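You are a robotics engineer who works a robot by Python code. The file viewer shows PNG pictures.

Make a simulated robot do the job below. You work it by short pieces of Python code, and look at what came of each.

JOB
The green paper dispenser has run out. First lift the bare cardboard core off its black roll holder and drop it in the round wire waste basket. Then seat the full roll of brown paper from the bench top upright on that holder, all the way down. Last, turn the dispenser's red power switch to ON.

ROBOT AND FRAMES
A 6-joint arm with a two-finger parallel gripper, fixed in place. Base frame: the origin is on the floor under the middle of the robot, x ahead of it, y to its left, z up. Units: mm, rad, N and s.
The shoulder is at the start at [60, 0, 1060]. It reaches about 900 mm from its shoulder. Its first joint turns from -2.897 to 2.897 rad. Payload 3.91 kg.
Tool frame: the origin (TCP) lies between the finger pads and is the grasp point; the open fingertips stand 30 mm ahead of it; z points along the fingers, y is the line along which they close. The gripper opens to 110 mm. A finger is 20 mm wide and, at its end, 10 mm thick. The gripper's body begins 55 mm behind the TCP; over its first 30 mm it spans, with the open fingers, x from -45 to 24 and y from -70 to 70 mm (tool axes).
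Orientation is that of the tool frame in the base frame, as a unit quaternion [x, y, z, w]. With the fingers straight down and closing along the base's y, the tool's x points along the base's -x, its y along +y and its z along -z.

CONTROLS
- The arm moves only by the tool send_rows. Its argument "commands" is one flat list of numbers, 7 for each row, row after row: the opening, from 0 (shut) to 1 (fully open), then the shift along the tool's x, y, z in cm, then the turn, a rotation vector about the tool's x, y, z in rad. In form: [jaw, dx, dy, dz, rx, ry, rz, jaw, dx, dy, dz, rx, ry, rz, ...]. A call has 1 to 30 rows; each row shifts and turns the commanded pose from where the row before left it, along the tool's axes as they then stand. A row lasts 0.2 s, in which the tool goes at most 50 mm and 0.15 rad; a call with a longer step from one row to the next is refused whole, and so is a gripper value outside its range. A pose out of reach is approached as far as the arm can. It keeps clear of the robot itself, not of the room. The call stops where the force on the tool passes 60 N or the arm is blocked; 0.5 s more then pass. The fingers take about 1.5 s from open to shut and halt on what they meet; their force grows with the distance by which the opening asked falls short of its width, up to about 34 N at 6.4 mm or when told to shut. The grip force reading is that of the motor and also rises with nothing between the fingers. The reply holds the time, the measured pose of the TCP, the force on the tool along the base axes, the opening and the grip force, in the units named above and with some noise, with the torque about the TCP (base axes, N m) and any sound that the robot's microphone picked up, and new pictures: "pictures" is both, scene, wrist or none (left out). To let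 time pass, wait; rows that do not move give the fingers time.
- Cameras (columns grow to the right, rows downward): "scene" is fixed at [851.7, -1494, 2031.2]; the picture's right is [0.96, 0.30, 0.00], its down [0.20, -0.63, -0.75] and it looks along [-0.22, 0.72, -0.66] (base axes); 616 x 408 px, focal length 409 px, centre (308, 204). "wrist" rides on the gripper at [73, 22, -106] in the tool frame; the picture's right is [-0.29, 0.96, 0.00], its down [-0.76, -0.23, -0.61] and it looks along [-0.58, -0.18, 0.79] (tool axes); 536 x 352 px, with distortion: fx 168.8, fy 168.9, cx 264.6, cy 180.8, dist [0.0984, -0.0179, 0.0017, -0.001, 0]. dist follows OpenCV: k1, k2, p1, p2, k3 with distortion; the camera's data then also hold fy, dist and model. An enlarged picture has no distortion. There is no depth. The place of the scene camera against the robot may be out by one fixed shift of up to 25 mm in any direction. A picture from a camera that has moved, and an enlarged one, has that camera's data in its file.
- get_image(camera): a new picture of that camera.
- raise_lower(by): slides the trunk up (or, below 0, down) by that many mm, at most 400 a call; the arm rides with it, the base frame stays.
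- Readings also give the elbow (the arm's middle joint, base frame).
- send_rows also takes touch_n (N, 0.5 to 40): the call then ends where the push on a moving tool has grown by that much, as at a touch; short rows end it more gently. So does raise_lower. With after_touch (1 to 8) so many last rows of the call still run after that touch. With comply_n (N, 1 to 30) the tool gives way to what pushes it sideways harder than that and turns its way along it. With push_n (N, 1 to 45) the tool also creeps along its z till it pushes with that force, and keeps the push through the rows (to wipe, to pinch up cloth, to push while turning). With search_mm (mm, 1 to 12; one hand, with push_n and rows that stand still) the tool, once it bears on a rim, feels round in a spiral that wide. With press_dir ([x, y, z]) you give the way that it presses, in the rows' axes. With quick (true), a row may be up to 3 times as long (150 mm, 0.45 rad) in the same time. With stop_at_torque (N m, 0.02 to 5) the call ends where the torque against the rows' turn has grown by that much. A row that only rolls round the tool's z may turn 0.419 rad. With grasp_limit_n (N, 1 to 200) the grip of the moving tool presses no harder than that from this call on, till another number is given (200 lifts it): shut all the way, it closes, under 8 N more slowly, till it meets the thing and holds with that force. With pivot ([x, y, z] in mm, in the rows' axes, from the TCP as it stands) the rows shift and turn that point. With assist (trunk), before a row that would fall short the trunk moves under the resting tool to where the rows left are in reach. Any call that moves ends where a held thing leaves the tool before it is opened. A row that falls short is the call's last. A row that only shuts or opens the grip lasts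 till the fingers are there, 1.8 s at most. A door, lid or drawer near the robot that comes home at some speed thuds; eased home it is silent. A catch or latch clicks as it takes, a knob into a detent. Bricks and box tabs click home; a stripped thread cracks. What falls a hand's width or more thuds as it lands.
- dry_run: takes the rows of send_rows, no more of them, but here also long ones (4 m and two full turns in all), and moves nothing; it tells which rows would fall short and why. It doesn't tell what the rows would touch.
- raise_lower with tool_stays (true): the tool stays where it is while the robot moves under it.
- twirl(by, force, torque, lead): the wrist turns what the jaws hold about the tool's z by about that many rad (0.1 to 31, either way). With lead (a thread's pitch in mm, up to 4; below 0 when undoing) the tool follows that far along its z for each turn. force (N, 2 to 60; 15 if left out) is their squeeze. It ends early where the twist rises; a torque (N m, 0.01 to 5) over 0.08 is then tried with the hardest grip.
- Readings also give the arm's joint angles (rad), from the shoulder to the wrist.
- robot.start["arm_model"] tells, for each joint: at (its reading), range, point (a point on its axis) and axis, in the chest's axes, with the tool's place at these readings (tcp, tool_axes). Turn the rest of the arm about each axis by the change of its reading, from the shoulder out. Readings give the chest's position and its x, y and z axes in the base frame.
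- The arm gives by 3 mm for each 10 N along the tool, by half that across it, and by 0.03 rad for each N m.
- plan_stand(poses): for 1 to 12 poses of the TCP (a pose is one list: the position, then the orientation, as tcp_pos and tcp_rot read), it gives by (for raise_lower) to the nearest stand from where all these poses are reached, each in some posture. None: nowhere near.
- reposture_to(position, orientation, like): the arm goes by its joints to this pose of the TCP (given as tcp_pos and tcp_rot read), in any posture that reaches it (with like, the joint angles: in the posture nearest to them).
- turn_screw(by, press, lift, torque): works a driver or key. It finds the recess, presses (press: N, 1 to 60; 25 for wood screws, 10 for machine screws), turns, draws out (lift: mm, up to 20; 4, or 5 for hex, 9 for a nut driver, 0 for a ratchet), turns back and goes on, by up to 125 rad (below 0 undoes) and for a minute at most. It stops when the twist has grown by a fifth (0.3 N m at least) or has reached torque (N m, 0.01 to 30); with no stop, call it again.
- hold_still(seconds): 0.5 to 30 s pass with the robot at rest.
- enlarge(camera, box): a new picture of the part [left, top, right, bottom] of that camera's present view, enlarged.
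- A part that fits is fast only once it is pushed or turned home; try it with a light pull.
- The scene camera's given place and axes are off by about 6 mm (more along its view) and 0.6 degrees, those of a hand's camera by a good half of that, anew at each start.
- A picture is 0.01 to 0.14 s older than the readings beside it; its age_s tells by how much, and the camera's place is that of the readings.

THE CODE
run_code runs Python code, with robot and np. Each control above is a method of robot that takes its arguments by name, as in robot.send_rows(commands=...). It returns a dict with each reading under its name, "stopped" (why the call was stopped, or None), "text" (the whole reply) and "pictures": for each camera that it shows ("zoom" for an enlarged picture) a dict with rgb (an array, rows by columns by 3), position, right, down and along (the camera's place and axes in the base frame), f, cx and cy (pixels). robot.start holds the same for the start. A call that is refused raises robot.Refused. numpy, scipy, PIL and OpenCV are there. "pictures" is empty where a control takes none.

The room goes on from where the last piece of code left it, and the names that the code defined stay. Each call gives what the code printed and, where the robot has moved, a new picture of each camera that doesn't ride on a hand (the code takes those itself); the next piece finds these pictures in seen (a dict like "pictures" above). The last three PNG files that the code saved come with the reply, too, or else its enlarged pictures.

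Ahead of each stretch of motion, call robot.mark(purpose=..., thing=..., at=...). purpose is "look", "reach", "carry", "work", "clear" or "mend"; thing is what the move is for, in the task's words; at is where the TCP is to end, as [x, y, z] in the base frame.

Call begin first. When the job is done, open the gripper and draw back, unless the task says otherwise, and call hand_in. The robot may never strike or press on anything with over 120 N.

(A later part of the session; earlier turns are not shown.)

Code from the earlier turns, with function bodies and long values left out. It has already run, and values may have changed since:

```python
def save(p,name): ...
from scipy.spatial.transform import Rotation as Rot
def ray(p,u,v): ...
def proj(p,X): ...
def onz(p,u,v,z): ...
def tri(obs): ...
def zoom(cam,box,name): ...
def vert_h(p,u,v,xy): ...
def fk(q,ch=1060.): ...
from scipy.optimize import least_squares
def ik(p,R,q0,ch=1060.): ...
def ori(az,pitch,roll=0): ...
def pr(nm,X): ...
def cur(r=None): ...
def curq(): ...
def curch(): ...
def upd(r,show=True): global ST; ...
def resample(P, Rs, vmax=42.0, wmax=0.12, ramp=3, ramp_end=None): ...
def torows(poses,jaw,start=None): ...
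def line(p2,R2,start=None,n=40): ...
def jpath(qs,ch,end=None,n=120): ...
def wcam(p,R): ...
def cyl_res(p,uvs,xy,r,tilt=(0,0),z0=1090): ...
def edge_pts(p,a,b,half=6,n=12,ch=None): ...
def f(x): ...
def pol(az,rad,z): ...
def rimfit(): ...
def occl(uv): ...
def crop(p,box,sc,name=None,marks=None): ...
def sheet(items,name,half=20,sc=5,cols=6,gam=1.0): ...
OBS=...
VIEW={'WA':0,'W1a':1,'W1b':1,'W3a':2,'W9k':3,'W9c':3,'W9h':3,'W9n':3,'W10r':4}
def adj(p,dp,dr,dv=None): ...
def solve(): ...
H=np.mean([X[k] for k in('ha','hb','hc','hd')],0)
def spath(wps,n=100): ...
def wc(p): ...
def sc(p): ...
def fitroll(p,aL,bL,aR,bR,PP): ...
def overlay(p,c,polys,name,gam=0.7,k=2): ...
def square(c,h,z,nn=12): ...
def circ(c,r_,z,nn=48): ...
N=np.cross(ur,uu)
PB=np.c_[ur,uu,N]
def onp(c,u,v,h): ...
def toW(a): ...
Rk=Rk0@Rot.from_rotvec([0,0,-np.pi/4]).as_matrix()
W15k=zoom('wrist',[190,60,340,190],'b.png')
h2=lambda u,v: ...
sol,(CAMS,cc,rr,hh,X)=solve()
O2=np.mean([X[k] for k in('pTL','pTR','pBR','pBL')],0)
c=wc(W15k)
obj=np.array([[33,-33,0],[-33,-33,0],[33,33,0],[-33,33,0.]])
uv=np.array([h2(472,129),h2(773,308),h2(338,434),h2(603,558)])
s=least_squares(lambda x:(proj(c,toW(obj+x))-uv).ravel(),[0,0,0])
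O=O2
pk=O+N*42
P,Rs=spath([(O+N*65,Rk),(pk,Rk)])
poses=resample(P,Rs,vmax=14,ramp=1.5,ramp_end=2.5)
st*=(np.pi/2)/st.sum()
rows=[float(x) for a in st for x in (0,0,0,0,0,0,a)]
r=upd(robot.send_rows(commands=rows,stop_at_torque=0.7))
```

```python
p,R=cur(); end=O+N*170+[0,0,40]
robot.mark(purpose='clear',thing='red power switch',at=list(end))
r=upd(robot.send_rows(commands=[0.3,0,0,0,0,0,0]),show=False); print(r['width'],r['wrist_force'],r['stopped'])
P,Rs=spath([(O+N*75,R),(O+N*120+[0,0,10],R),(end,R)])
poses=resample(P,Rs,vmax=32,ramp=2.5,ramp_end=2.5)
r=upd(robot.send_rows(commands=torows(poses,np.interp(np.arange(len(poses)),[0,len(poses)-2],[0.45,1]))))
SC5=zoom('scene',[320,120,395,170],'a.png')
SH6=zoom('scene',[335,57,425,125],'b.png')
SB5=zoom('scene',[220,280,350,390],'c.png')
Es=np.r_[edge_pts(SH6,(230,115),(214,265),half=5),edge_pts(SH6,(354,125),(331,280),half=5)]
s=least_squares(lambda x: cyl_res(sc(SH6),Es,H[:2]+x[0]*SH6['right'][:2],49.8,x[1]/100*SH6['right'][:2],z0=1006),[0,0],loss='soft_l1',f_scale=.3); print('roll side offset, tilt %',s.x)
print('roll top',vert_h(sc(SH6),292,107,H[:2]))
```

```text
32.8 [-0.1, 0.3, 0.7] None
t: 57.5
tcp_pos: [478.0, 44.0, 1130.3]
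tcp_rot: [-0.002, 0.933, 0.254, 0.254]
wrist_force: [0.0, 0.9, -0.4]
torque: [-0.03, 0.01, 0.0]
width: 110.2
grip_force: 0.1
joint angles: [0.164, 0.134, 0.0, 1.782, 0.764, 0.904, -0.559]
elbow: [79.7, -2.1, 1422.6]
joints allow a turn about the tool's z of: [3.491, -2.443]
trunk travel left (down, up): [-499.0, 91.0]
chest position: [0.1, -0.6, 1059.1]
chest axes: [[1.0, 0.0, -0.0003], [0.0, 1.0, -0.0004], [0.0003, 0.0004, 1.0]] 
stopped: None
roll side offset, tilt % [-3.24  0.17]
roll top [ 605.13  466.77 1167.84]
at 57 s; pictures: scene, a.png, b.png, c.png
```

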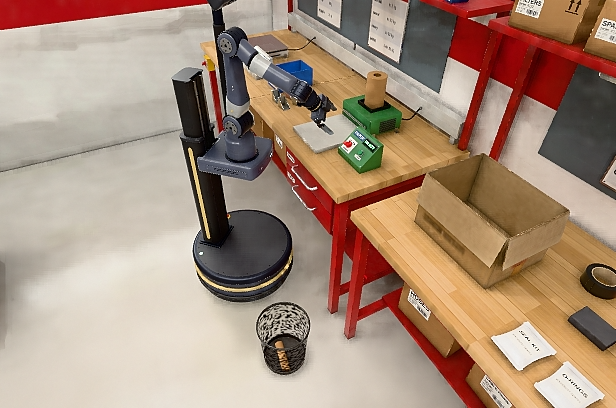

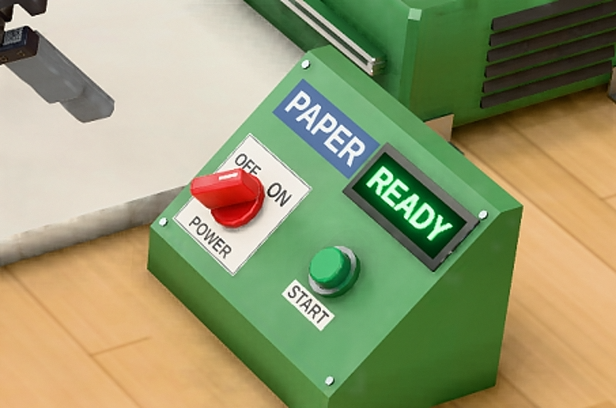

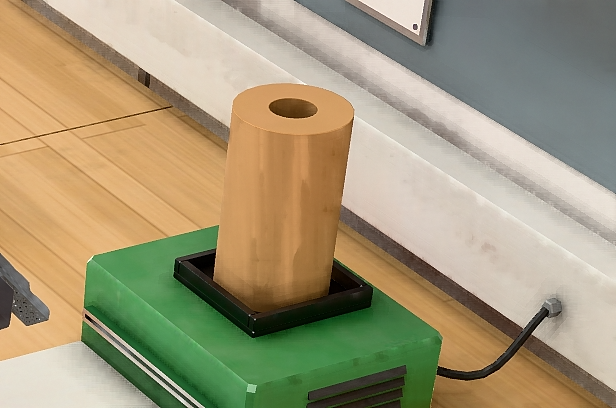

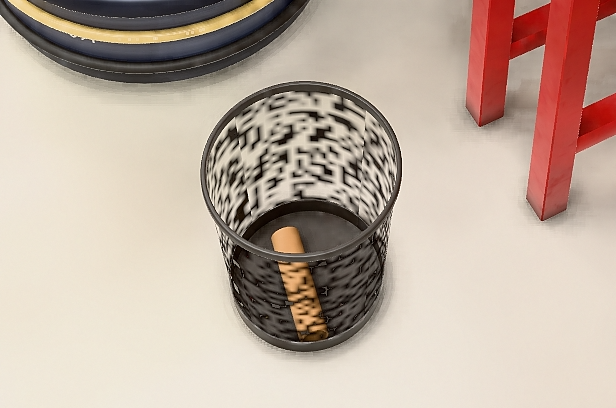

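Request:
hand_in()

```text
Handed in.
```

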